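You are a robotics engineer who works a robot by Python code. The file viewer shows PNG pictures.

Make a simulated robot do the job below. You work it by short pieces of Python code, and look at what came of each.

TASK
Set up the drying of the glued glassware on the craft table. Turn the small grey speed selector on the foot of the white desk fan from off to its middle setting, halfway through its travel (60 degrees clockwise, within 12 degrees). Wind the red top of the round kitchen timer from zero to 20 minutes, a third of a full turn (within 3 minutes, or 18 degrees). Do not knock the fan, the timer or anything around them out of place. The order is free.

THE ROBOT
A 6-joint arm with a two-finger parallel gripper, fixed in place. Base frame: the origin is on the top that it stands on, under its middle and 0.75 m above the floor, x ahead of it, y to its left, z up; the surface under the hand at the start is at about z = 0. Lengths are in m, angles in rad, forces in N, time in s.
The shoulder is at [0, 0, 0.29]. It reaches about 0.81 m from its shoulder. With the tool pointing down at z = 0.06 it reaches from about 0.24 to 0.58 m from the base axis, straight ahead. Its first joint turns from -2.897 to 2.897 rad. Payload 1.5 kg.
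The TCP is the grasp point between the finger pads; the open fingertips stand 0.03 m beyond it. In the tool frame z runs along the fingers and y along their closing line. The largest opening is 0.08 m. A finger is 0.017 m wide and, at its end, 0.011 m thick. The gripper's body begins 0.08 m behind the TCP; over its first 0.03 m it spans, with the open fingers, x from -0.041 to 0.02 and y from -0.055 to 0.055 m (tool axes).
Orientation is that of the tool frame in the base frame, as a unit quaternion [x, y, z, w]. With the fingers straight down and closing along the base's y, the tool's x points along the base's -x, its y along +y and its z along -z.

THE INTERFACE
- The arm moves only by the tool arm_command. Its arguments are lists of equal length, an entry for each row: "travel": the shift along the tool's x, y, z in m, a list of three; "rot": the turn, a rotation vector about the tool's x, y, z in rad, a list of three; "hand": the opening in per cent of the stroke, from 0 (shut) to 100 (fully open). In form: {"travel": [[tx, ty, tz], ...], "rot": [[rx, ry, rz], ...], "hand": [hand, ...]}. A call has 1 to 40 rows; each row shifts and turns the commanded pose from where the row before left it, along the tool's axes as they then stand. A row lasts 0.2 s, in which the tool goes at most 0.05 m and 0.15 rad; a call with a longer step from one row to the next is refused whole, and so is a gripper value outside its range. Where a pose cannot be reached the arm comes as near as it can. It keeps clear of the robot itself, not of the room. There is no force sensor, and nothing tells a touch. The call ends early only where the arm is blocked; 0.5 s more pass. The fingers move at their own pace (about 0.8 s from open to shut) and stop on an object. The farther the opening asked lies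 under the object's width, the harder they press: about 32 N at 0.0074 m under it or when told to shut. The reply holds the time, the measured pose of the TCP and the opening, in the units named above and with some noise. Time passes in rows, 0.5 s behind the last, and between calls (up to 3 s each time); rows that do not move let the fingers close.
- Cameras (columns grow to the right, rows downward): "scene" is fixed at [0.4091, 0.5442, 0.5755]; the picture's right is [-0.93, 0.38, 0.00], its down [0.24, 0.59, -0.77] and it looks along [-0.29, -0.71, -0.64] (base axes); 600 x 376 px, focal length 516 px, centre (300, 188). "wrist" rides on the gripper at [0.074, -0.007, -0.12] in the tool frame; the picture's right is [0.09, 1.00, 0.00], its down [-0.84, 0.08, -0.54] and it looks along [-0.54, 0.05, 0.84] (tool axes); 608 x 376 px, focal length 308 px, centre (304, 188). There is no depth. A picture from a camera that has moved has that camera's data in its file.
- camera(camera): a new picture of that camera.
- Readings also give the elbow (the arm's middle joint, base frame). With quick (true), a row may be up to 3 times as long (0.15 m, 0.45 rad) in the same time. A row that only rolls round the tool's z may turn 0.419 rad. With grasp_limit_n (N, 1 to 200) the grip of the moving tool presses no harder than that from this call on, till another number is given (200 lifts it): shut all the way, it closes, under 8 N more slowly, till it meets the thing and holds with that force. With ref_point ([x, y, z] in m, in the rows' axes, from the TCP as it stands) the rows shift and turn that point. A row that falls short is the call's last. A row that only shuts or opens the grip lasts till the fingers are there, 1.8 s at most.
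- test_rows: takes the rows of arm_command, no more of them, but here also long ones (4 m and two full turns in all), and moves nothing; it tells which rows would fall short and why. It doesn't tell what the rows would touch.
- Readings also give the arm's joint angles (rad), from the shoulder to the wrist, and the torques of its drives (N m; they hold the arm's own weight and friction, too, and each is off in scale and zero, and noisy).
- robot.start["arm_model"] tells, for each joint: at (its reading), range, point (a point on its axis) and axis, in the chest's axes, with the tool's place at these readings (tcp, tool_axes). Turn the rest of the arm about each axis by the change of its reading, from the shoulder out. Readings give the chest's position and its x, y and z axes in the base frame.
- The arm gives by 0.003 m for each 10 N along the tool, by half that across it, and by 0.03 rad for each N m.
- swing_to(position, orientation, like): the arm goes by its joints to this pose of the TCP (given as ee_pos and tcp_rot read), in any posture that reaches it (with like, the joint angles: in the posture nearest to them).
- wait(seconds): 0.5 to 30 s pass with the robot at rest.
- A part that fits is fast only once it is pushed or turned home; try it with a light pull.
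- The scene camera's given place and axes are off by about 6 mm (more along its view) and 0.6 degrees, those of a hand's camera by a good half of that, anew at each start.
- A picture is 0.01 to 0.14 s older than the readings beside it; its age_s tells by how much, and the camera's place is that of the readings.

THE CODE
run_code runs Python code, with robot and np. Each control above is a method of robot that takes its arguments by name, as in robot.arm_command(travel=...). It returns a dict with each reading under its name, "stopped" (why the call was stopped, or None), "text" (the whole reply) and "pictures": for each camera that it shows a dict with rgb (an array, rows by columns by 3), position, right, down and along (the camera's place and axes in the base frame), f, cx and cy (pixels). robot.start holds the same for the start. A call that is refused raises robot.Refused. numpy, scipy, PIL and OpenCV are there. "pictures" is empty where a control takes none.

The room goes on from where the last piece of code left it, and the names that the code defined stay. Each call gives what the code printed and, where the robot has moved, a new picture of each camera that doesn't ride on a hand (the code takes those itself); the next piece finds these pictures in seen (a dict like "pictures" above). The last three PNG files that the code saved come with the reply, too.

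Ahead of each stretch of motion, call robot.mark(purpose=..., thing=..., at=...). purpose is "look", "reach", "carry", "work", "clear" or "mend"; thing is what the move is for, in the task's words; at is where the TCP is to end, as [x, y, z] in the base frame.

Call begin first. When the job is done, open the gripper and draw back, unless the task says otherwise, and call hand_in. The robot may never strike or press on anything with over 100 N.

Request:
begin()

```text
The code runs in /workdir/runs/start0.
time_s: 0.0
ee_pos: [0.3291, 0.094, 0.2324]
tcp_rot: [0.001, 1.0, 0.0, -0.001]
opening: 0.0803
joint angles: [-0.278, 0.197, 0.0, 1.923, -0.33, 1.199, -0.051]
joint torques: [-0.1, -6.26, -0.08, -4.06, 0.01, 0.05, -0.01]
elbow: [0.0855, 0.0238, 0.5785]
chest position: [0.0006, -0.0003, 0.2905]
chest axes: [[1.0, -0.0002, 0.0], [0.0002, 1.0, 0.0], [0.0, 0.0, 1.0]]
at 0 s; pictures: scene
```

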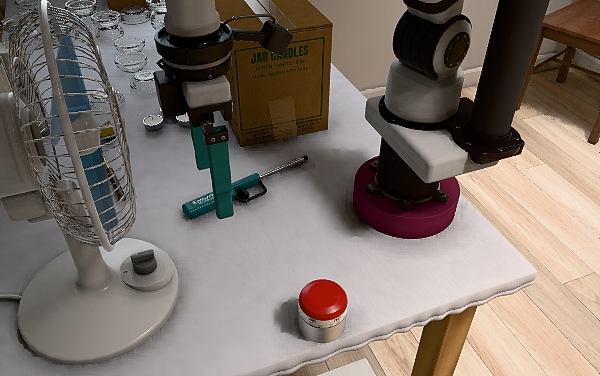

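```python
import pprint
from PIL import Image
print(robot.start.keys())
for k,v in robot.start.items():
    if k!='pictures': pprint.pprint((k,v))
w=robot.camera(camera='wrist')
print(w['text'])
p=w['pictures']['wrist']
print({k:v for k,v in p.items() if k!='rgb'})
Image.fromarray(p['rgb']).resize((1216,752),Image.LANCZOS).save('w0.png')
s=robot.start['pictures']['scene']
print({k:v for k,v in s.items() if k!='rgb'})
Image.fromarray(s['rgb']).resize((1800,1128),Image.LANCZOS).save('s0.png')
```

```text
dict_keys(['stopped', 'text', 'time_s', 'ee_pos', 'tcp_rot', 'opening', 'joint angles', 'joint torques', 'elbow', 'chest position', 'chest axes', 'pictures', 'arm_model'])
('stopped', None)
('text',
 'time_s: 0.0\n'
 'ee_pos: [0.3291, 0.094, 0.2324]\n'
 'tcp_rot: [0.001, 1.0, 0.0, -0.001]\n'
 'opening: 0.0803\n'
 'joint angles: [-0.278, 0.197, 0.0, 1.923, -0.33, 1.199, -0.051]\n'
 'joint torques: [-0.1, -6.26, -0.08, -4.06, 0.01, 0.05, -0.01]\n'
 'elbow: [0.0855, 0.0238, 0.5785]\n'
 'chest position: [0.0006, -0.0003, 0.2905]\n'
 'chest axes: [[1.0, -0.0002, 0.0], [0.0002, 1.0, 0.0], [0.0, 0.0, 1.0]]')
('time_s', 0.0)
('ee_pos', [0.3291, 0.094, 0.2324])
('tcp_rot', [0.001, 1.0, 0.0, -0.001])
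('opening', 0.0803)
('joint angles', [-0.278, 0.197, 0.0, 1.923, -0.33, 1.199, -0.051])
('joint torques', [-0.1, -6.26, -0.08, -4.06, 0.01, 0.05, -0.01])
('elbow', [0.0855, 0.0238, 0.5785])
('chest position', [0.0006, -0.0003, 0.2905])
('chest axes', [[1.0, -0.0002, 0.0], [0.0002, 1.0, 0.0], [0.0, 0.0, 1.0]])
('arm_model',
 {'at': [-0.27751, 0.19705, 0.0, 1.92388, -0.32917, 1.19817, -0.04992],
  'axis': [[0.0, 0.0, -1.0],
           [-0.274, 0.9617, 0.0],
           [0.0, 0.0, 0.0],
           [-0.274, 0.9617, 0.0],
           [0.8199, 0.2336, -0.5227],
           [0.0449, 0.8648, -0.5],
           [0.0004, 0.0001, -1.0]],
  'point': [[0.0, 0.0, -0.1],
            [0.0, 0.0, 0.0],
            [0.0169, 0.0048, 0.0883],
            [0.0848, 0.0241, 0.2884],
            [0.1733, 0.0494, 0.2671],
            [0.3294, 0.0938, 0.1676],
            [0.3294, 0.0938, 0.0976]],
  'range': [[-2.86234, 2.86234],
            [-1.46608, 2.05949],
            [0.0, 0.0],
            [0.03491, 2.56563],
            [-2.86234, 2.86234],
            [-2.86234, 2.86234],
            [-3.00197, 3.00197]],
  'slides': [False, False, False, False, False, False, False],
  'tcp': [0.3295, 0.0939, -0.0574],
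  'tool_axes': [[-1.0, 0.0017, -0.0004],
                [0.0017, 1.0, 0.0001],
                [0.0004, 0.0001, -1.0]]})
taken
{'position': array([0.2556, 0.0873, 0.3525]), 'right': array([-0.0907,  0.9959, -0.0026]), 'down': array([0.8377, 0.0777, 0.5406]), 'along': array([ 0.5386,  0.0468, -0.8412]), 'f': 308.1, 'cx': 304.0, 'cy': 188.0, 'age_s': 0.055}
{'position': array([0.4091, 0.5442, 0.5755]), 'right': array([-0.9266,  0.3761,  0.    ]), 'down': array([ 0.2414,  0.5949, -0.7667]), 'along': array([-0.2883, -0.7104, -0.642 ]), 'f': 516.5, 'cx': 300.0, 'cy': 188.0, 'age_s': 0.047}
at 0 s; pictures: w0.png, s0.png
```

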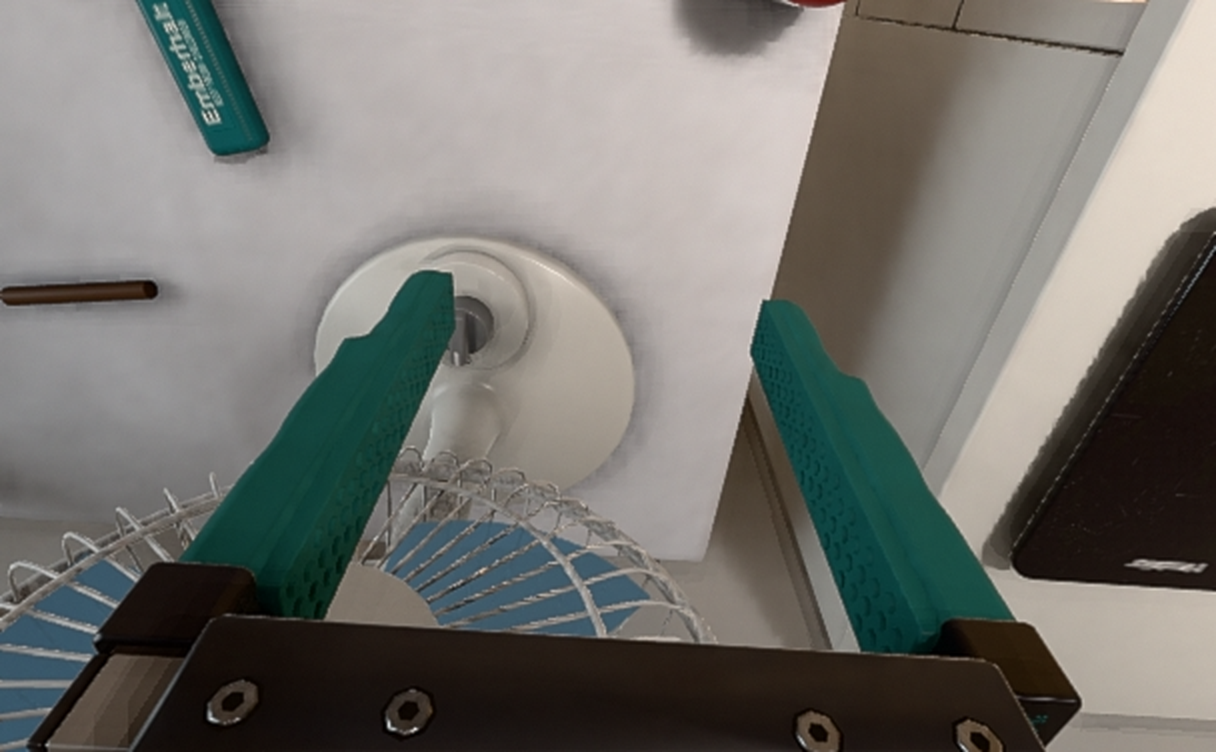

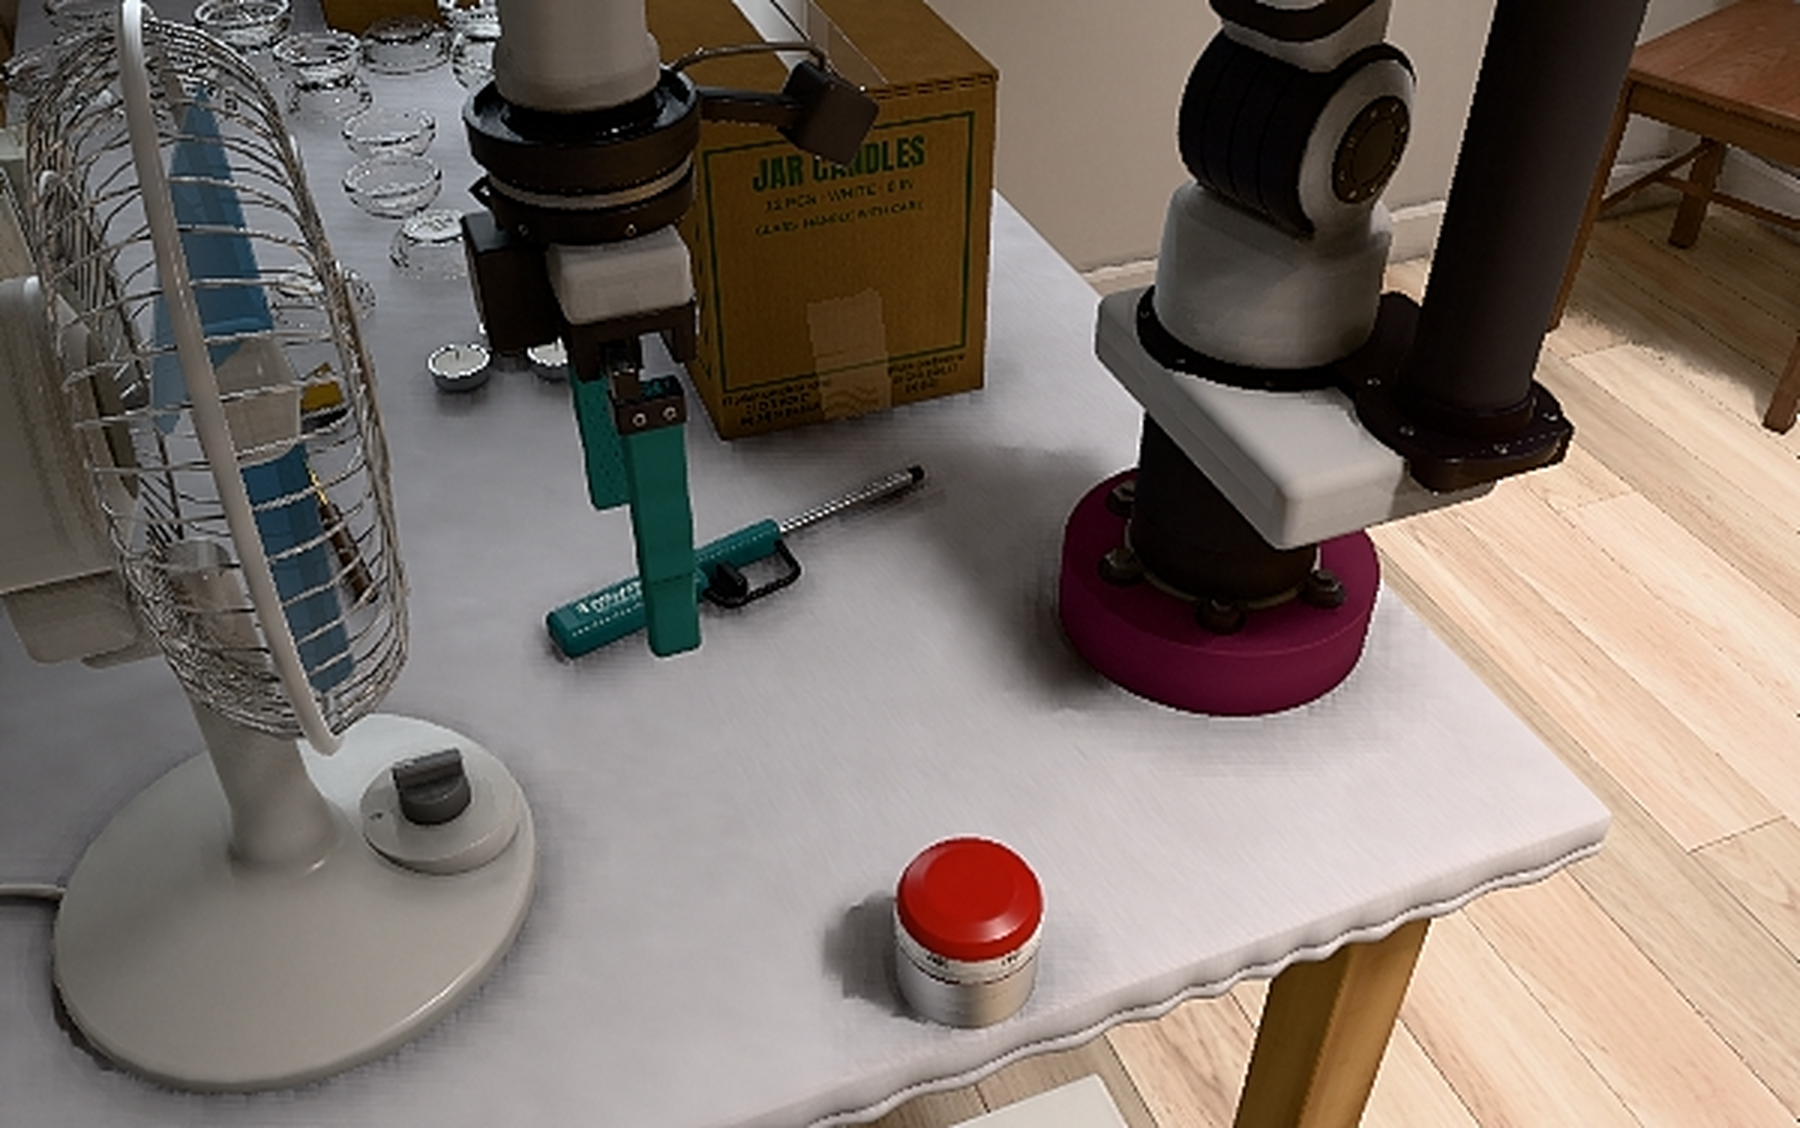

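```python
from scipy.spatial.transform import Rotation as R
W0=p; S0=s
def ray(c,u,v):
    d=np.array(c['along'])+np.array(c['right'])*(u-c['cx'])/c['f']+np.array(c['down'])*(v-c['cy'])/c['f']
    return np.array(c['position']),d/np.linalg.norm(d)
def onz(c,u,v,z):
    o,d=ray(c,u,v); return o+d*(z-o[2])/d[2]
def proj(c,P):
    q=np.array(P)-np.array(c['position']); z=q@np.array(c['along'])
    return np.stack([c['cx']+c['f']*(q@np.array(c['right']))/z, c['cy']+c['f']*(q@np.array(c['down']))/z],-1)
def tri(obs):
    A=np.zeros((3,3));b=np.zeros(3)
    for c,u,v in obs:
        o,d=ray(c,u,v);M=np.eye(3)-np.outer(d,d);A+=M;b+=M@o
    P=np.linalg.solve(A,b)
    return P,[np.round(proj(c,P)-[u,v],1) for c,u,v in obs]
def crop(c,x0,y0,x1,y1,k,name):
    im=Image.fromarray(c['rgb']).crop((x0,y0,x1,y1)).resize(((x1-x0)*k,(y1-y0)*k),Image.BICUBIC); im.save(name); return im
def avg(cam,n=6):
    ps=[robot.camera(camera=cam)['pictures'][cam] for _ in range(n)]
    c=dict(ps[-1]); c['rgb']=np.mean([q['rgb'].astype(float) for q in ps],0).round().astype(np.uint8)
    for k in ('position','right','down','along'): c[k]=np.mean([q[k] for q in ps],0)
    return c
S0=avg('scene');W0=avg('wrist')
crop(S0,105,230,185,305,12,'a.png');crop(S0,283,270,363,350,12,'b.png');crop(W0,190,110,290,230,9,'c.png')
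```

```text
at 0 s; pictures: a.png, b.png, c.png
```

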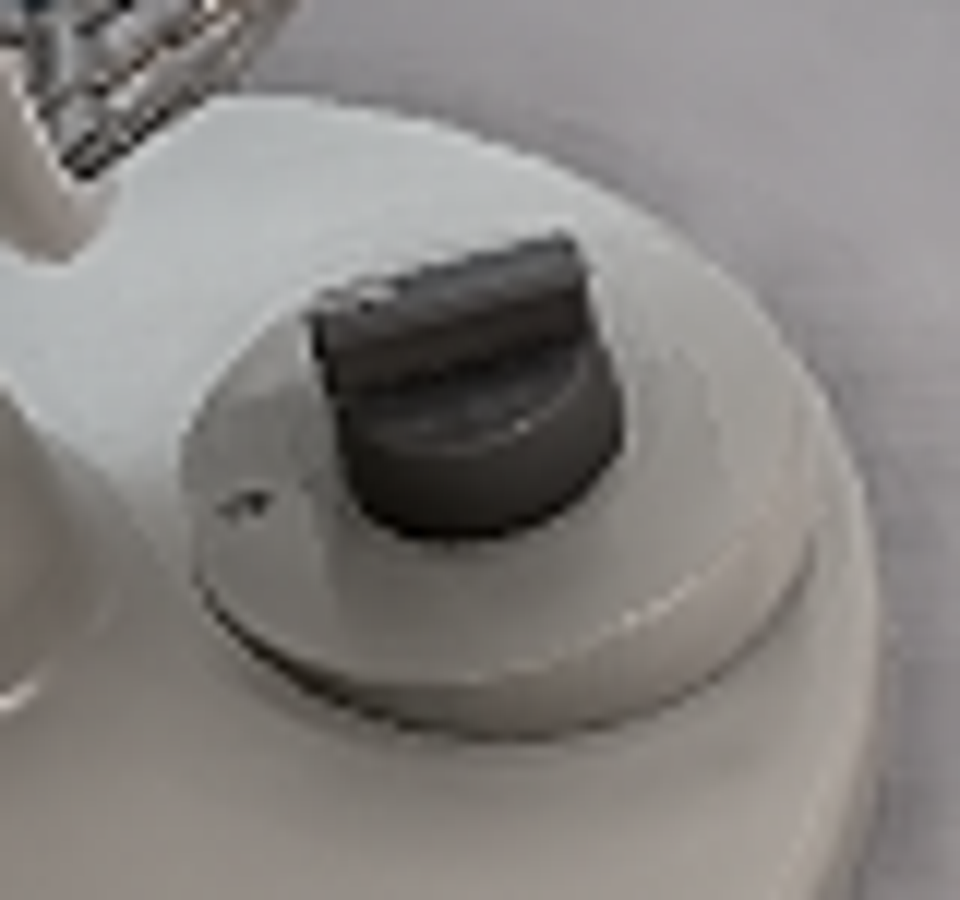

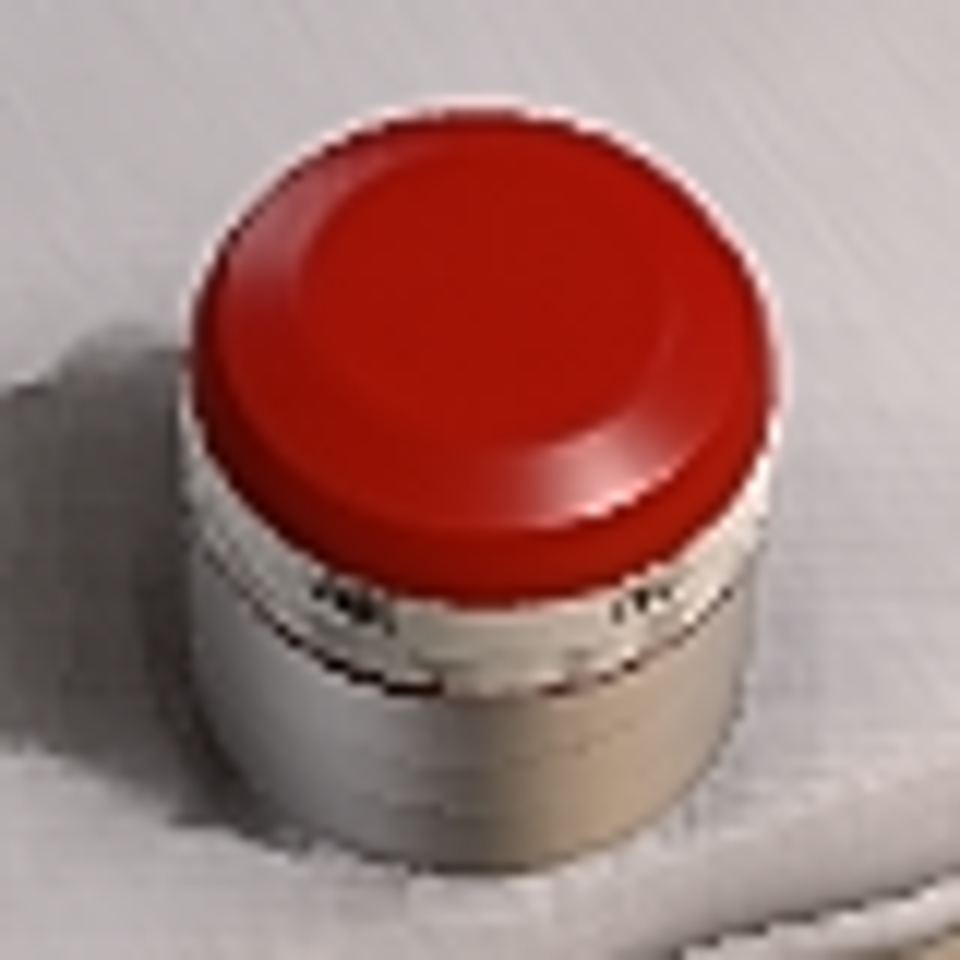

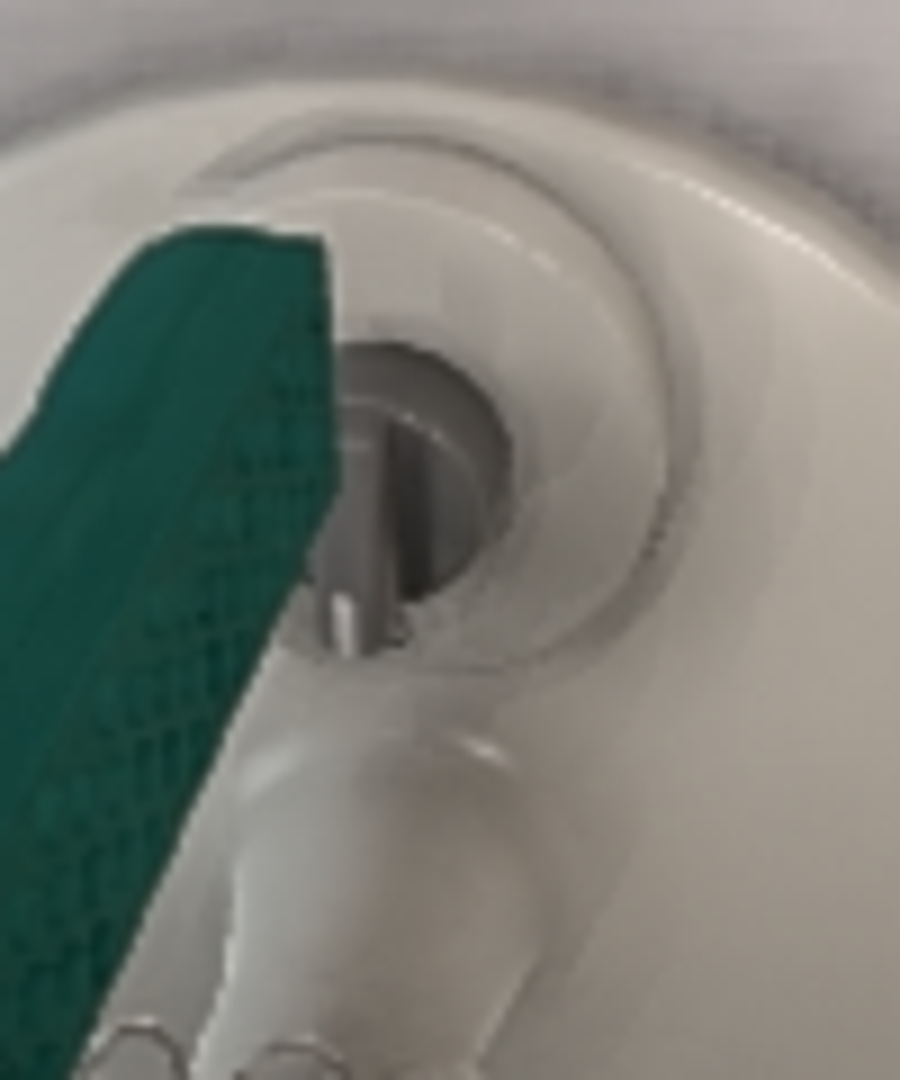

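```python
A=tri([(S0,105+320/12,230+305/12),(W0,190+347/9,110+655/9)]);print(A)
B=tri([(S0,105+568/12,230+240/12),(W0,190+352/9,110+445/9)]);print(B)
print('white mark',tri([(S0,105+385/12,230+290/12),(W0,190+343/9,110+597/9)]))
# lighter end
print('lighter', tri([(S0,556/3,635/3),(W0,240/2,150/2)]))
for z in (0,0.05,0.06,0.07):
    print(z,onz(S0,283+487/12,270+295/12,z))
print('timer base front',onz(S0,283+470/12,270+875/12,0))
# fan foot outline
for u,v in [(250,1088),(55,950),(535,850),(400,715),(450,990)]:
    print(onz(S0,u/3,v/3,0.008).round(3))
for u,v in [(460,237),(315,350),(635,380),(600,460)]:
    print('w',onz(W0,u/2,v/2,0.008).round(3))
crop(S0,0,0,200,376,4,'a.png');crop(W0,0,200,400,376,4,'b.png')
```

```text
(array([0.44123366, 0.02023714, 0.06199093]), [array([-0.8, -0.5]), array([ 0.6, -0.9])])
(array([0.41317076, 0.02128777, 0.06154222]), [array([-0.2, -0.1]), array([ 0.1, -0.2])])
white mark (array([0.43403728, 0.01959928, 0.06064049]), [array([-0.6, -0.4]), array([ 0.5, -0.7])])
lighter (array([ 0.3499604 , -0.10504151,  0.00371367]), [array([-1. , -0.5]), array([ 0.9, -1.4])])
0 [0.20715786 0.13393097 0.        ]
0.05 [0.22470279 0.16957554 0.05      ]
0.06 [0.22821178 0.17670445 0.06      ]
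0.07 [0.23172076 0.18383337 0.07      ]
timer base front [0.24036095 0.20375041 0.        ]
[0.524 0.124 0.008]
[0.598 0.021 0.008]
[0.391 0.045 0.008]
[ 0.436 -0.068  0.008]
[0.44  0.108 0.008]
w [0.389 0.012 0.008]
w [ 0.474 -0.084  0.008]
w [0.478 0.125 0.008]
w [0.549 0.107 0.008]
at 0 s; pictures: a.png, b.png
```

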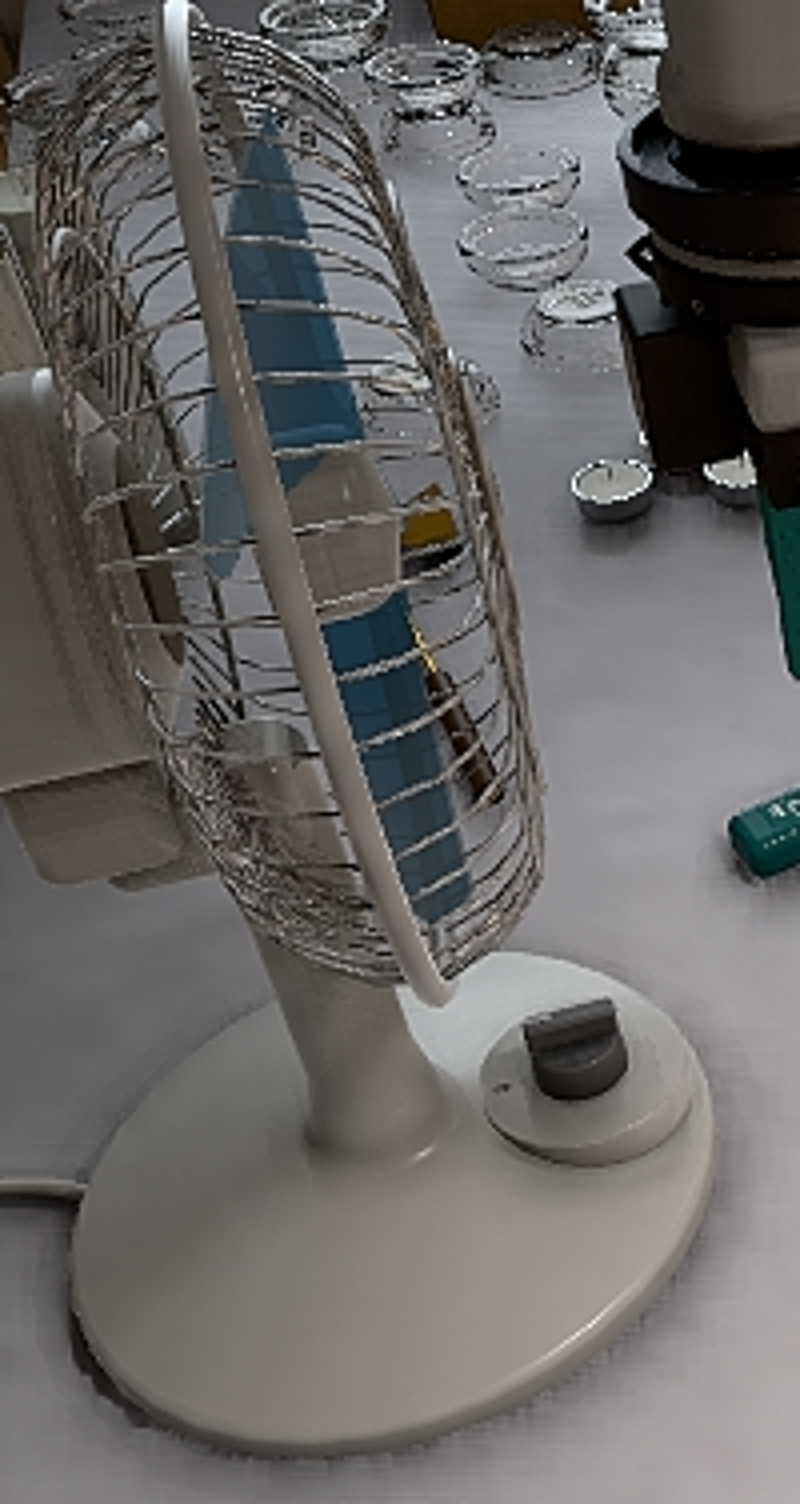

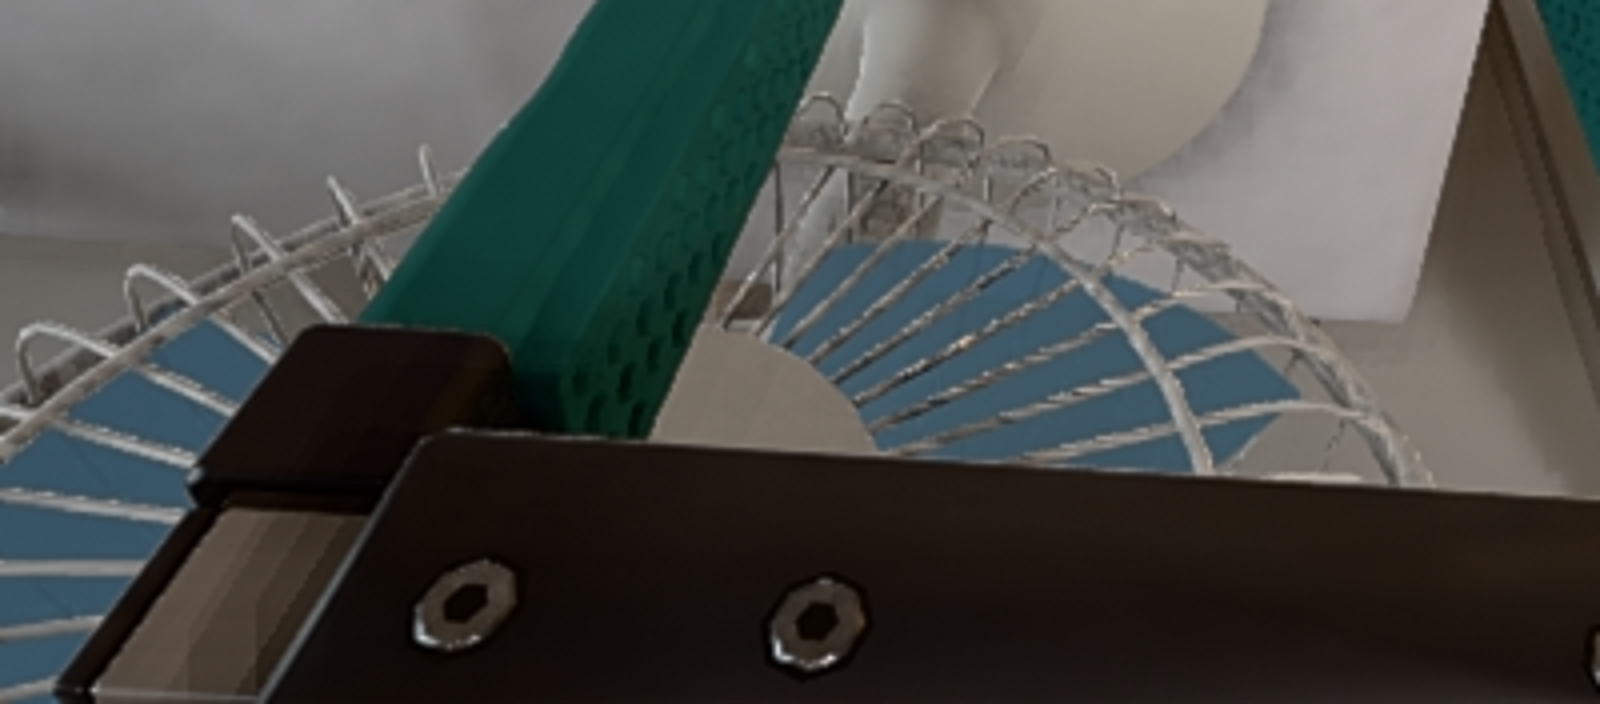

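```python
from scipy.optimize import least_squares
from PIL import ImageDraw
def circ(C,n,r,N=720):
    n=np.array(n,float);n/=np.linalg.norm(n)
    a=np.cross(n,[0,0,1.]) if abs(n[2])<0.9 else np.cross(n,[0,1.,0]);a/=np.linalg.norm(a);b=np.cross(n,a)
    t=np.linspace(0,2*np.pi,N)
    return np.array(C)+r*(np.outer(np.cos(t),a)+np.outer(np.sin(t),b))
def dist(c,P3,pts):
    uv=proj(c,P3); a=uv[:-1];b=uv[1:];out=[]
    for q in pts:
        t=np.clip(((q-a)*(b-a)).sum(1)/(((b-a)**2).sum(1)+1e-12),0,1)
        out.append(np.min(np.linalg.norm(a+(b-a)*t[:,None]-q,axis=1)))
    return np.array(out)
rimS=np.array([(175,10),(178,100),(205,250),(240,400),(285,570),(330,720),(380,880),(420,970),(440,995)])/4
rimW=np.array([(1230,280),(1330,370),(1410,475),(150,325),(40,390)])/4+[0,200]
ringW=np.array([(790,155),(900,175),(1000,220),(1080,275),(1140,340),(1180,410),(1205,470),(430,198),(300,255),(200,308),(100,372),(10,442)])/4+[0,200]
ringS=np.array([(395,195),(450,340),(490,480),(520,620),(542,780)])/4
hubW=np.array([(720,328),(790,350),(850,400),(878,450)])/4+[0,200]
def model(x):
    C=x[:3];n=np.array([-np.cos(x[3])*np.cos(x[4]),-np.sin(x[3])*np.cos(x[4]),np.sin(x[4])])
    return circ(C,n,x[5]),circ(C+n*x[6],n,x[7]),circ(C+n*x[8],n,x[9]),n
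def res(x):
    a,b,h,n=model(x)
    return np.r_[dist(S0,a,rimS),dist(W0,a,rimW)*.5,dist(W0,b,ringW),dist(S0,b,ringS)*.3,dist(W0,h,hubW),(x[8]-x[6]-0.005)*200]
r=least_squares(res,[0.46,0.02,0.26,0,0,0.14,0.04,0.1,0.045,0.025]);print(r.x.round(4),r.fun.round(1))
cage=r.x
def draw(c,curves,k,name,box=None):
    if box is None: box=(0,0,c['rgb'].shape[1],c['rgb'].shape[0])
    im=crop(c,*box,k,name);d=ImageDraw.Draw(im)
    for P in curves:
        uv=(proj(c,P)-box[:2])*k; d.line([tuple(q) for q in uv],fill=(0,255,0),width=1)
    im.save(name)
draw(S0,model(cage)[:3],3,'a.png',(0,0,300,376));draw(W0,model(cage)[:3],2,'b.png')
```

```text
[ 0.4538  0.0205  0.2662  0.0007 -0.0118  0.1319  0.0411  0.0816  0.045
  0.0387] [ 1.4  0.7  0.   0.1  0.1  0.2  0.3  0.3  1.5  0.8  0.7  0.5  0.4  0.5
  0.6  0.3  1.1  0.5  0.1  0.2  0.9  0.9  0.   0.   0.1  0.1  0.4  0.9
  1.3  0.9  0.5  0.2  0.2  0.   0.  -0.2]
at 0 s; pictures: a.png, b.png
```

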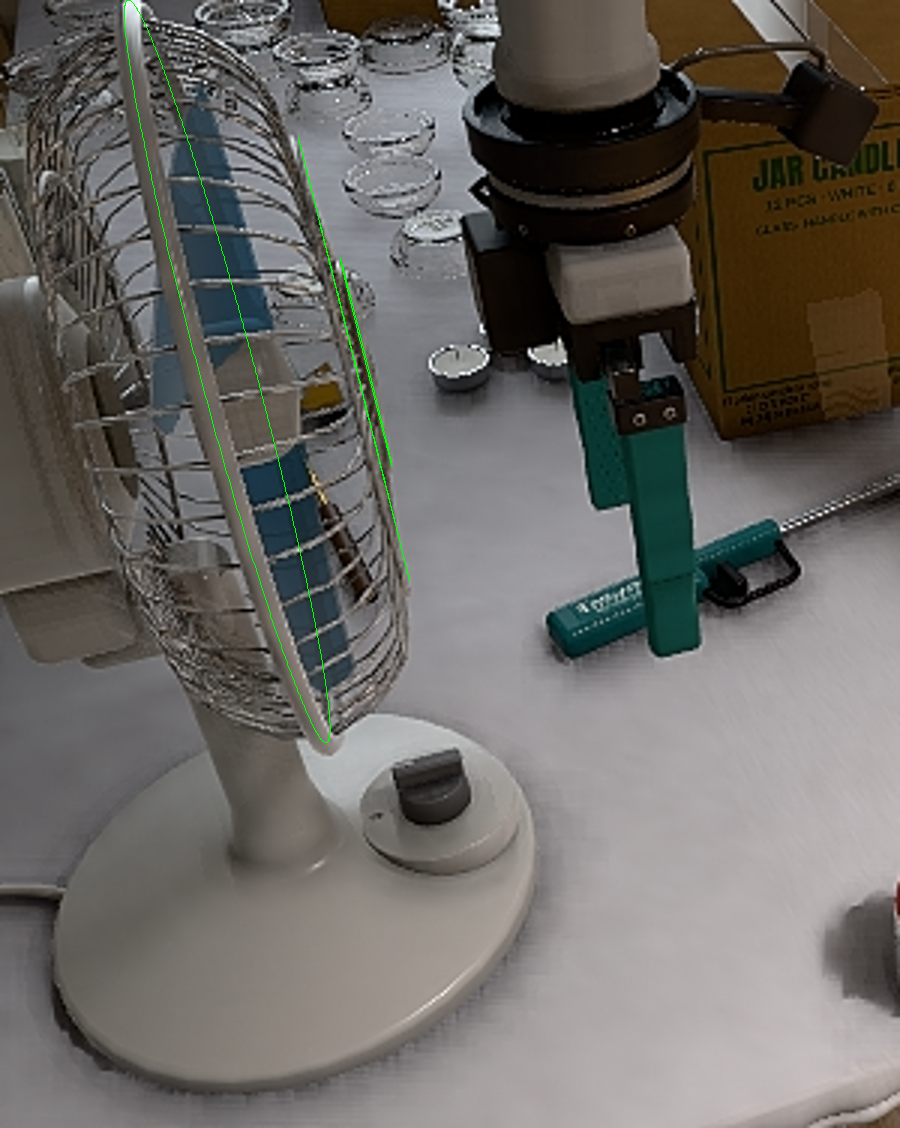

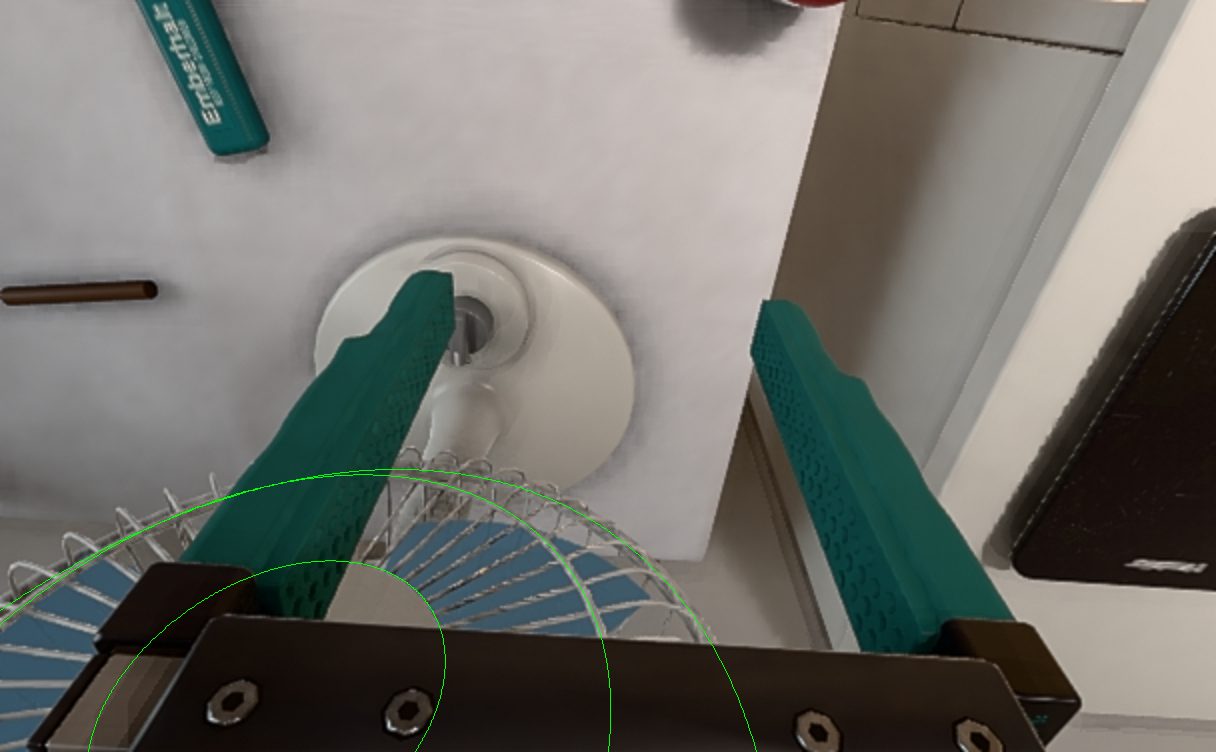

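```python
M=robot.start['arm_model']; CH=np.array(robot.start['chest position'])
ax=np.array(M['axis']);pt=np.array(M['point']);q0=np.array(M['at']);rng=np.array(M['range'])
J=[0,1,3,4,5,6]
def fk(q,full=False):
    Rm=np.eye(3);t=np.zeros(3);pts=[]
    for i in range(7):
        pts.append(Rm@pt[i]+t+CH)
        if i==2: continue
        Ri=R.from_rotvec(ax[i]/np.linalg.norm(ax[i])*(q[i]-q0[i])).as_matrix()
        t=t+Rm@(pt[i]-Ri@pt[i]);Rm=Rm@Ri
    P=Rm@np.array(M['tcp'])+t+CH;T=Rm@np.array(M['tool_axes']).T
    return (P,T,np.array(pts)) if full else (P,T)
def ik(P,T,q):
    q=np.array(q,float)
    def f(x):
        qq=q.copy();qq[J]=x;p_,t_=fk(qq);return np.r_[p_-P,0.2*R.from_matrix(t_@T.T).as_rotvec()]
    r=least_squares(f,np.clip(q[J],rng[J,0]+1e-6,rng[J,1]-1e-6),bounds=(rng[J,0],rng[J,1]));q[J]=r.x;return q,np.linalg.norm(r.fun)
Tdown=np.diag([-1.,1,-1])
def ori(yaw,tilt):
    # yaw (deg, ccw from above), tilt: fingers point forward
    return R.from_euler('z',yaw,degrees=True).as_matrix()@R.from_euler('y',-tilt,degrees=True).as_matrix()@Tdown
print(ori(0,45)[:,2])
def box(x0,x1,y0,y1,z0,z1,n=7):
    g=np.array(np.meshgrid(np.linspace(x0,x1,n),np.linspace(y0,y1,n),np.linspace(z0,z1,n))).reshape(3,-1).T;return g
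def cyl(r,z0,z1):
    t=np.linspace(0,2*np.pi,24);return np.vstack([np.c_[r*np.cos(t),r*np.sin(t),np.full(24,z)] for z in np.linspace(z0,z1,5)])
def handpts(op):
    return np.vstack([box(-.0085,.0085,op/2,op/2+.013,-.08,.03),box(-.0085,.0085,-op/2-.013,-op/2,-.08,.03),box(-.041,.02,-.055,.055,-.11,-.08),box(-.045,.02,-.04,.04,-.135,-.11),cyl(.045,-.17,-.12),cyl(.035,-.24,-.17),box(.06,.105,-.03,.02,-.15,-.105)])
def cagedist(Pw):
    rad=np.hypot(Pw[:,1]-cage[1],Pw[:,2]-cage[2])-0.136; dx=np.maximum(0.408-Pw[:,0],Pw[:,0]-0.5)
    return np.where((rad>0)|(dx>0),np.hypot(np.maximum(rad,0),np.maximum(dx,0)),np.maximum(rad,dx))
K=np.array([0.427,0.021,0.052])
for tilt in (40,45,50,55,60,65):
    q=q0.copy();out=[]
    for yaw in (30,15,0,-15,-30,-45,-60):
        T=ori(yaw,tilt);P=K-T[:,2]*0.024
        q,e=ik(P,T,q);H=handpts(.03)@T.T+P
        out.append(f"{yaw}: c{cagedist(H).min()*1000:.0f} z{H[:,2].min()*1000:.0f} e{e*1000:.0f}")
        if yaw in(30,0,-30,-60): out.append(str(q[J].round(2)))
    print(tilt,*out,sep='\n   ')
import itertools
def boxedges(x0,x1,y0,y1,z0,z1):
    c=np.array(list(itertools.product((x0,x1),(y0,y1),(z0,z1))));return [c[[i,j]] for i in range(8) for j in range(i) if bin(i^j).count('1')==1]
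P0,T0=np.array(robot.start['ee_pos']),R.from_quat(robot.start['tcp_rot']).as_matrix()
cv=[e@T0.T+P0 for e in boxedges(-.041,.02,-.055,.055,-.11,-.08)+boxedges(-.0085,.0085,.04,.051,-.0,.03)+boxedges(-.0085,.0085,-.04,-.051,-.0,.03)+boxedges(.06,.105,-.03,.02,-.15,-.105)]+[circ([0,0,z],[0,0,1],.045)@T0.T+P0 for z in (-.12,-.17)]
draw(S0,cv,5,'a.png',(130,0,310,230));draw(W0,cv[12:36],3,'b.png',(150,100,500,300))
```

```text
[ 0.70710678  0.         -0.70710678]
40
   30: c-12 z42 e0
   [ 0.2   0.65  2.28 -0.77 -0.65  0.43]
   15: c1 z42 e0
   0: c16 z42 e0
   [-0.08  0.63  2.38  0.26 -0.65  0.15]
   -15: c1 z42 e0
   -30: c-12 z42 e0
   [-0.34  0.67  2.23  1.31 -0.66 -0.17]
   -45: c-19 z42 e0
   -60: c-28 z42 e0
   [-0.43  0.78  1.91  2.22 -0.9  -0.43]
45
   30: c-5 z42 e0
   [ 0.24  0.7   2.31 -0.66 -0.81  0.35]
   15: c10 z42 e0
   0: c26 z42 e0
   [-0.08  0.67  2.43  0.32 -0.87  0.22]
   -15: c10 z42 e0
   -30: c-5 z42 e0
   [-0.38  0.71  2.26  1.27 -0.8  -0.  ]
   -45: c-11 z42 e0
   -60: c-21 z42 e0
   [-0.47  0.82  1.91  2.18 -0.99 -0.3 ]
50
   30: c1 z42 e0
   [ 0.28  0.75  2.34 -0.58 -0.97  0.31]
   15: c18 z42 e0
   0: c34 z42 e0
   [-0.09  0.73  2.47  0.38 -1.09  0.3 ]
   -15: c18 z42 e0
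   -30: c2 z42 e0
   [-0.42  0.76  2.28  1.27 -0.95  0.14]
   -45: c-5 z42 e0
   -60: c-10 z42 e0
   [-0.51  0.87  1.89  2.15 -1.09 -0.19]
55
   30: c11 z40 e0
   [ 0.31  0.81  2.35 -0.52 -1.14  0.29]
   15: c27 z40 e0
   0: c43 z40 e0
   [-0.1   0.81  2.49  0.46 -1.32  0.39]
   -15: c27 z40 e0
   -30: c11 z40 e0
   [-0.46  0.82  2.29  1.3  -1.1   0.27]
   -45: c3 z40 e0
   -60: c-0 z40 e0
   [-0.55  0.92  1.88  2.15 -1.18 -0.09]
60
   30: c20 z26 e0
   [ 0.35  0.88  2.35 -0.47 -1.31  0.29]
   15: c35 z26 e0
   0: c51 z26 e0
   [-0.1   0.89  2.5   0.54 -1.55  0.48]
   -15: c35 z26 e0
   -30: c21 z26 e0
   [-0.49  0.89  2.29  1.35 -1.25  0.38]
   -45: c12 z26 e0
   -60: c9 z26 e0
   [-0.58  0.98  1.85  2.16 -1.29  0.  ]
65
   30: c30 z11 e0
   [ 0.38  0.96  2.34 -0.43 -1.47  0.29]
   15: c44 z11 e0
   0: c55 z11 e0
   [-0.11  0.99  2.49  0.65 -1.77  0.59]
   -15: c44 z11 e0
   -30: c30 z11 e0
   [-0.53  0.96  2.28  1.41 -1.4   0.48]
   -45: c22 z11 e0
   -60: c18 z11 e0
   [-0.6   1.04  1.82  2.17 -1.39  0.09]
at 0 s; pictures: a.png, b.png
```

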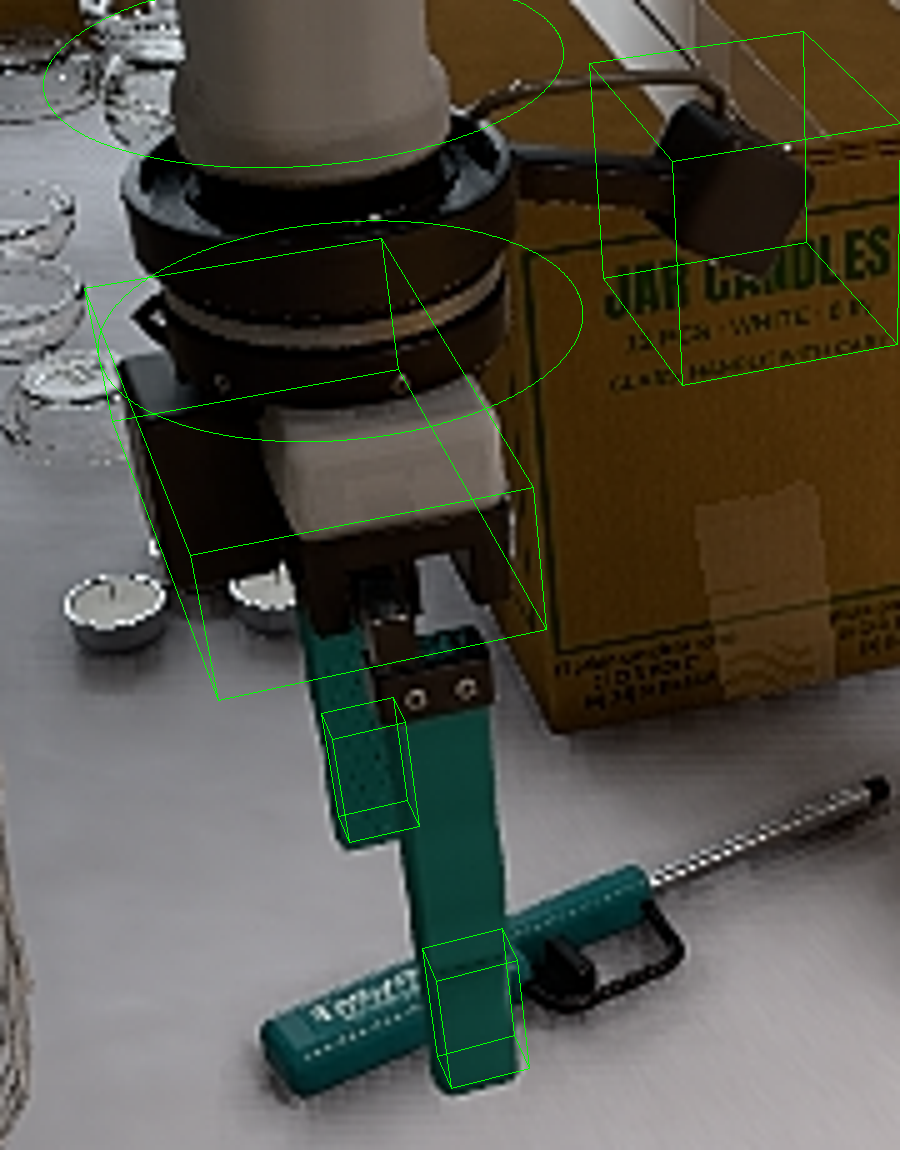

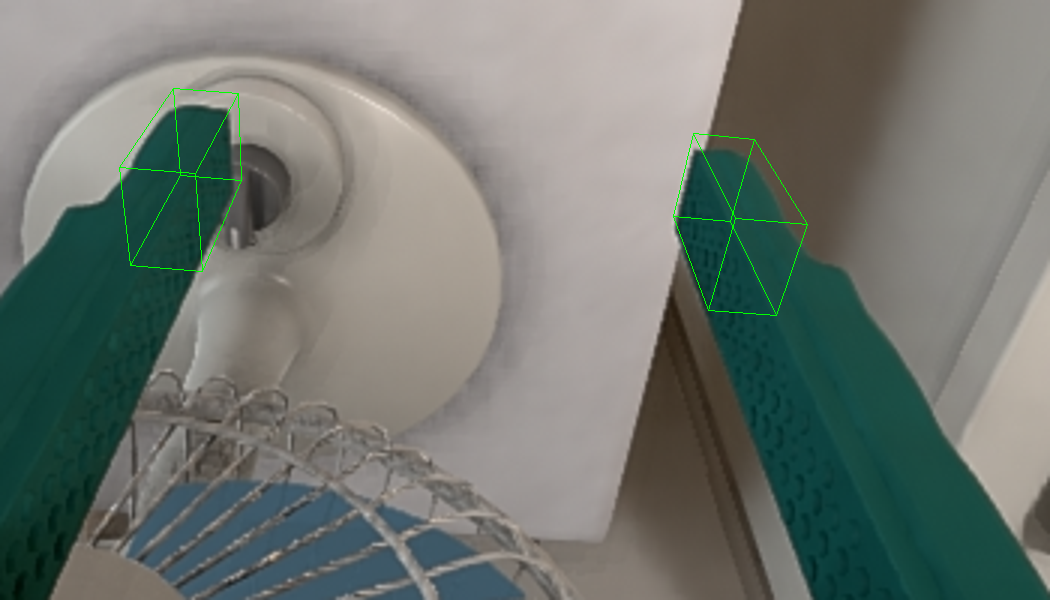

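```python
def handpts(op):
    return np.vstack([box(-.0085,.0085,op/2,op/2+.013,-.08,.03),box(-.0085,.0085,-op/2-.013,-op/2,-.08,.03),box(-.02,.02,-.045,.045,-.12,-.08),box(-.042,-.015,-.028,.028,-.125,-.08),cyl(.037,-.155,-.115),cyl(.033,-.24,-.155),box(.062,.102,-.028,.014,-.15,-.11)])
# knob circles
def sA(pts): return np.array(pts)/12+[105,230]
def wC(pts): return np.array(pts)/9+[190,110]
kbS=sA([(350,490),(400,530),(460,542),(540,527),(600,485),(625,435)]); kbW=wC([(345,343),(400,342),(460,367),(500,410),(513,460)])
ktS=sA([(375,437),(440,450),(520,428),(570,392),(592,350)]); ktW=wC([(345,400),(390,405),(440,435),(475,480)])
pdS=sA([(185,480),(215,590),(300,655),(430,688),(560,660),(680,600),(770,505)]); pdW=wC([(290,200),(370,190),(460,205),(550,265),(640,370),(667,470),(640,570),(560,650)])
def resk(x):
    c=lambda z,r:circ([x[0],x[1],z],[0,0,1],r,200)
    return np.r_[dist(S0,c(x[2],x[4]),kbS),dist(W0,c(x[2],x[4]),kbW),dist(S0,c(x[3],x[4]),ktS),dist(W0,c(x[3],x[4]),ktW),dist(S0,c(x[2],x[5]),pdS),dist(W0,c(x[2],x[5]),pdW)]
r=least_squares(resk,[.427,.021,.038,.053,.014,.035]);print(r.x.round(4),r.fun.round(1))
# timer
def sB(pts): return np.array(pts)/12+[283,270]
tb=sB([(215,745),(300,825),(400,868),(480,877),(580,857),(680,790),(735,715)])
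ts=sB([(205,555),(290,640),(400,688),(500,697),(600,678),(700,620),(750,560)])
tr=sB([(200,420),(260,515),(360,580),(480,607),(600,585),(700,530),(765,440)])
tt=sB([(300,290),(350,195),(480,150),(600,185),(670,300),(620,410),(490,448),(360,400)])
def rest(x):
    c=lambda z,r:circ([x[0],x[1],z],[0,0,1],r,200)
    return np.r_[dist(S0,c(0.002,x[2]),tb),dist(S0,c(x[3],x[2]),ts),dist(S0,c(x[4],x[2]),tr),dist(S0,c(x[5],x[6]),tt)]
r=least_squares(rest,[.229,.178,.03,.03,.045,.06,.02]);print(r.x.round(4),r.fun.round(1));TM=r.x
K=np.array([0.427,0.021,0.049])
for tilt in (48,52,56):
    q=np.array([.28,.75,0,2.34,-.58,-.97,.31]);out=[]
    for yaw in (30,15,0,-15,-30,-35):
        T=ori(yaw,tilt);P=K-T[:,2]*0.024
        q,e=ik(P,T,q);H=handpts(.03)@T.T+P
        td=np.hypot(np.maximum(np.hypot(H[:,0]-TM[0],H[:,1]-TM[1])-.032,0),np.maximum(H[:,2]-.07,0)).min()
        out.append(f"{yaw}: c{cagedist(H).min()*1000:.0f} t{td*1000:.0f} e{e*1000:.0f} q3 {q[3]:.2f}")
    print(tilt,out)
T1=ori(30,52);Pg=K-T1[:,2]*0.024;P1=Pg-T1[:,2]*0.06
q1,e=ik(P1,T1,[.28,.75,0,2.34,-.58,-.97,.31]);print(P1,q1.round(3),e)
for a in np.linspace(0,1,11):
    P,T,pts=fk(q0+(q1-q0)*a,True);H=handpts(.08)@T.T+P
    print(round(a,1),P.round(3),T[:,2].round(2),'cage',round(cagedist(H).min(),3),'zmin',H[:,2].min().round(3),pts[5].round(3))
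```

```text
[0.4279 0.021  0.0326 0.0492 0.0146 0.0344] [0.5 0.3 0.1 0.4 0.8 1.2 0.3 0.3 0.6 0.5 0.1 0.  0.5 0.6 0.9 0.8 0.2 0.5
 1.1 1.2 0.8 1.  0.6 0.6 0.4 0.8 1.  0.2 0.1 0.1 1.4 0.9 0.  0.6 1.4]
[0.2285 0.1765 0.0311 0.0334 0.0499 0.0598 0.0193] [0.4 0.1 0.2 0.2 0.1 0.6 0.3 0.6 0.1 0.1 0.2 0.2 0.  0.3 0.4 0.1 0.1 0.3
 0.1 0.1 0.  0.2 0.2 0.1 0.1 0.1 0.4 0.  0.4]
48 ['30: c10 t160 e0 q3 2.33', '15: c21 t139 e0 q3 2.43', '0: c30 t110 e0 q3 2.45', '-15: c21 t63 e0 q3 2.40', '-30: c10 t31 e0 q3 2.27', '-35: c5 t30 e0 q3 2.22']
52 ['30: c16 t159 e0 q3 2.34', '15: c28 t136 e0 q3 2.45', '0: c37 t110 e0 q3 2.47', '-15: c28 t59 e0 q3 2.41', '-30: c16 t23 e0 q3 2.28', '-35: c11 t21 e0 q3 2.23']
56 ['30: c21 t158 e0 q3 2.35', '15: c34 t133 e0 q3 2.46', '0: c44 t107 e0 q3 2.49', '-15: c34 t58 e0 q3 2.43', '-30: c21 t21 e0 q3 2.29', '-35: c16 t18 e0 q3 2.23']
[ 0.36967526 -0.01209645  0.10071556] [ 0.436  0.617  0.     2.49  -0.705 -1.038  0.316] 4.387583762137958e-08
0.0 [0.33  0.094 0.233] [ 0.  0. -1.] cage 0.036 zmin 0.203 [0.33  0.094 0.458]
0.1 [0.358 0.056 0.206] [ 0.1  -0.06 -0.99] cage 0.016 zmin 0.172 [0.335 0.07  0.43 ]
0.2 [0.38  0.023 0.183] [ 0.2  -0.1  -0.97] cage 0.001 zmin 0.146 [0.335 0.045 0.402]
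0.3 [ 0.397 -0.005  0.162] [ 0.29 -0.12 -0.95] cage -0.009 zmin 0.123 [0.332 0.021 0.376]
0.4 [ 0.408 -0.026  0.143] [ 0.37 -0.1  -0.92] cage -0.013 zmin 0.104 [ 0.324 -0.003  0.351]
0.5 [ 0.413 -0.041  0.127] [ 0.45 -0.07 -0.89] cage -0.012 zmin 0.087 [ 0.313 -0.025  0.327]
0.6 [ 0.413 -0.047  0.112] [ 0.51 -0.01 -0.86] cage -0.006 zmin 0.074 [ 0.298 -0.046  0.306]
0.7 [ 0.408 -0.047  0.101] [ 0.57  0.07 -0.82] cage 0.004 zmin 0.065 [ 0.281 -0.064  0.286]
0.8 [ 0.399 -0.04   0.095] [ 0.61  0.17 -0.77] cage 0.018 zmin 0.061 [ 0.261 -0.079  0.268]
0.9 [ 0.386 -0.028  0.094] [ 0.65  0.28 -0.7 ] cage 0.036 zmin 0.064 [ 0.239 -0.091  0.253]
1.0 [ 0.37  -0.012  0.101] [ 0.68  0.39 -0.62] cage 0.038 zmin 0.076 [ 0.216 -0.101  0.239]
at 0 s; pictures: none, as the robot has not moved
```

```python
from scipy.optimize import minimize
def rows_from(poses,Pc,Tc):
    tr,ro=[],[]
    for P,T in poses:
        tr.append((Tc.T@(P-Pc)).tolist());ro.append(R.from_matrix(Tc.T@T).as_rotvec().tolist());Pc,Tc=P,T
    return tr,ro
K=np.array([0.428,0.021,0.047])
T1=ori(30,53);Pg=K-T1[:,2]*0.024;P1=Pg-T1[:,2]*0.05
q1,e=ik(P1,T1,q1);print(P1,q1.round(3),e)
ss=np.linspace(0,1,21)
def qpath(x,s):
    a=np.zeros(7);b=np.zeros(7);a[J]=x[:6];b[J]=x[6:]
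    return q0+(q1-q0)*s+a*4*s*(1-s)+b*4*s*(1-s)*(2*s-1)
HP=handpts(.07)[::5]
def cost(x):
    out=[]
    for s_ in ss[1:-1]:
        P,T=fk(qpath(x,s_));H=HP@T.T+P
        Pl=P0+(P1-P0)*s_;Tl=T0@R.from_rotvec(R.from_matrix(T0.T@T1).as_rotvec()*s_).as_matrix()
        out+=list((P-Pl)*10)+list(R.from_matrix(T@Tl.T).as_rotvec()*.6)+[max(0,0.034-cagedist(H).min())*60]
    return np.r_[out,x*0.5]
r=least_squares(cost,np.zeros(12));xp=r.x;print(xp.round(2))
N=14
sm=lambda u:0.5*u+0.5*(3*u*u-2*u**3)
poses=[]
for i in range(1,N+1):
    q=qpath(xp,sm(i/N));P,T=fk(q);poses.append((P,T));H=handpts(.08)@T.T+P
    print(i,P.round(3),T[:,2].round(2),'cage',round(cagedist(H).min(),3),q[J].round(2))
Pf,Tf=fk(q0)
tr_,ro_=rows_from(poses,Pf,Tf)
print(np.linalg.norm(tr_,axis=1).round(3),np.linalg.norm(ro_,axis=1).round(3))
hand=np.linspace(100,62,N+1)[1:].tolist()
t=robot.test_rows(travel=tr_,rot=ro_,hand=hand);print(t['text'])
```

```text
[ 0.37681874 -0.00854951  0.09153431] [ 0.418  0.672  0.     2.465 -0.654 -1.08   0.296] 3.1882352448285284e-11
[-0.21 -0.28  0.24  0.17  0.05  0.13 -0.02 -0.04  0.1   0.07  0.03  0.12]
1 [0.333 0.09  0.228] [ 0.05 -0.01 -1.  ] cage 0.036 [-0.28  0.18  1.97 -0.33  1.1  -0.03]
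2 [0.337 0.085 0.22 ] [ 0.12 -0.01 -0.99] cage 0.038 [-0.28  0.16  2.03 -0.32  0.98 -0.  ]
3 [0.339 0.078 0.211] [ 0.19 -0.02 -0.98] cage 0.04 [-0.27  0.14  2.11 -0.32  0.84  0.04]
4 [0.342 0.071 0.199] [ 0.26 -0.01 -0.97] cage 0.044 [-0.25  0.12  2.19 -0.31  0.67  0.09]
5 [0.343 0.062 0.185] [ 0.32 -0.   -0.95] cage 0.041 [-0.23  0.12  2.28 -0.31  0.49  0.14]
6 [0.344 0.052 0.171] [ 0.38  0.01 -0.92] cage 0.038 [-0.19  0.13  2.36 -0.31  0.3   0.2 ]
7 [0.346 0.041 0.157] [ 0.44  0.03 -0.9 ] cage 0.034 [-0.14  0.16  2.44 -0.32  0.11  0.26]
8 [0.348 0.032 0.144] [ 0.49  0.06 -0.87] cage 0.032 [-0.07  0.2   2.49 -0.35 -0.09  0.3 ]
9 [0.352 0.023 0.131] [ 0.54  0.11 -0.84] cage 0.034 [ 0.    0.26  2.53 -0.38 -0.29  0.34]
10 [0.357 0.016 0.12 ] [ 0.58  0.16 -0.8 ] cage 0.033 [ 0.09  0.34  2.55 -0.43 -0.48  0.35]
11 [0.363 0.009 0.111] [ 0.62  0.22 -0.76] cage 0.034 [ 0.18  0.42  2.55 -0.48 -0.66  0.35]
12 [0.369 0.003 0.103] [ 0.65  0.29 -0.71] cage 0.035 [ 0.27  0.51  2.53 -0.54 -0.83  0.34]
13 [ 0.374 -0.003  0.096] [ 0.67  0.35 -0.65] cage 0.037 [ 0.35  0.6   2.5  -0.6  -0.97  0.32]
14 [ 0.377 -0.009  0.092] [ 0.69  0.4  -0.6 ] cage 0.041 [ 0.42  0.67  2.47 -0.65 -1.08  0.3 ]
[0.007 0.01  0.012 0.014 0.016 0.017 0.018 0.017 0.015 0.014 0.013 0.012
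 0.01  0.008] [0.06  0.07  0.074 0.074 0.072 0.069 0.067 0.069 0.075 0.085 0.096 0.102
 0.1   0.087]
every row is in reach
at 0 s; pictures: scene
```

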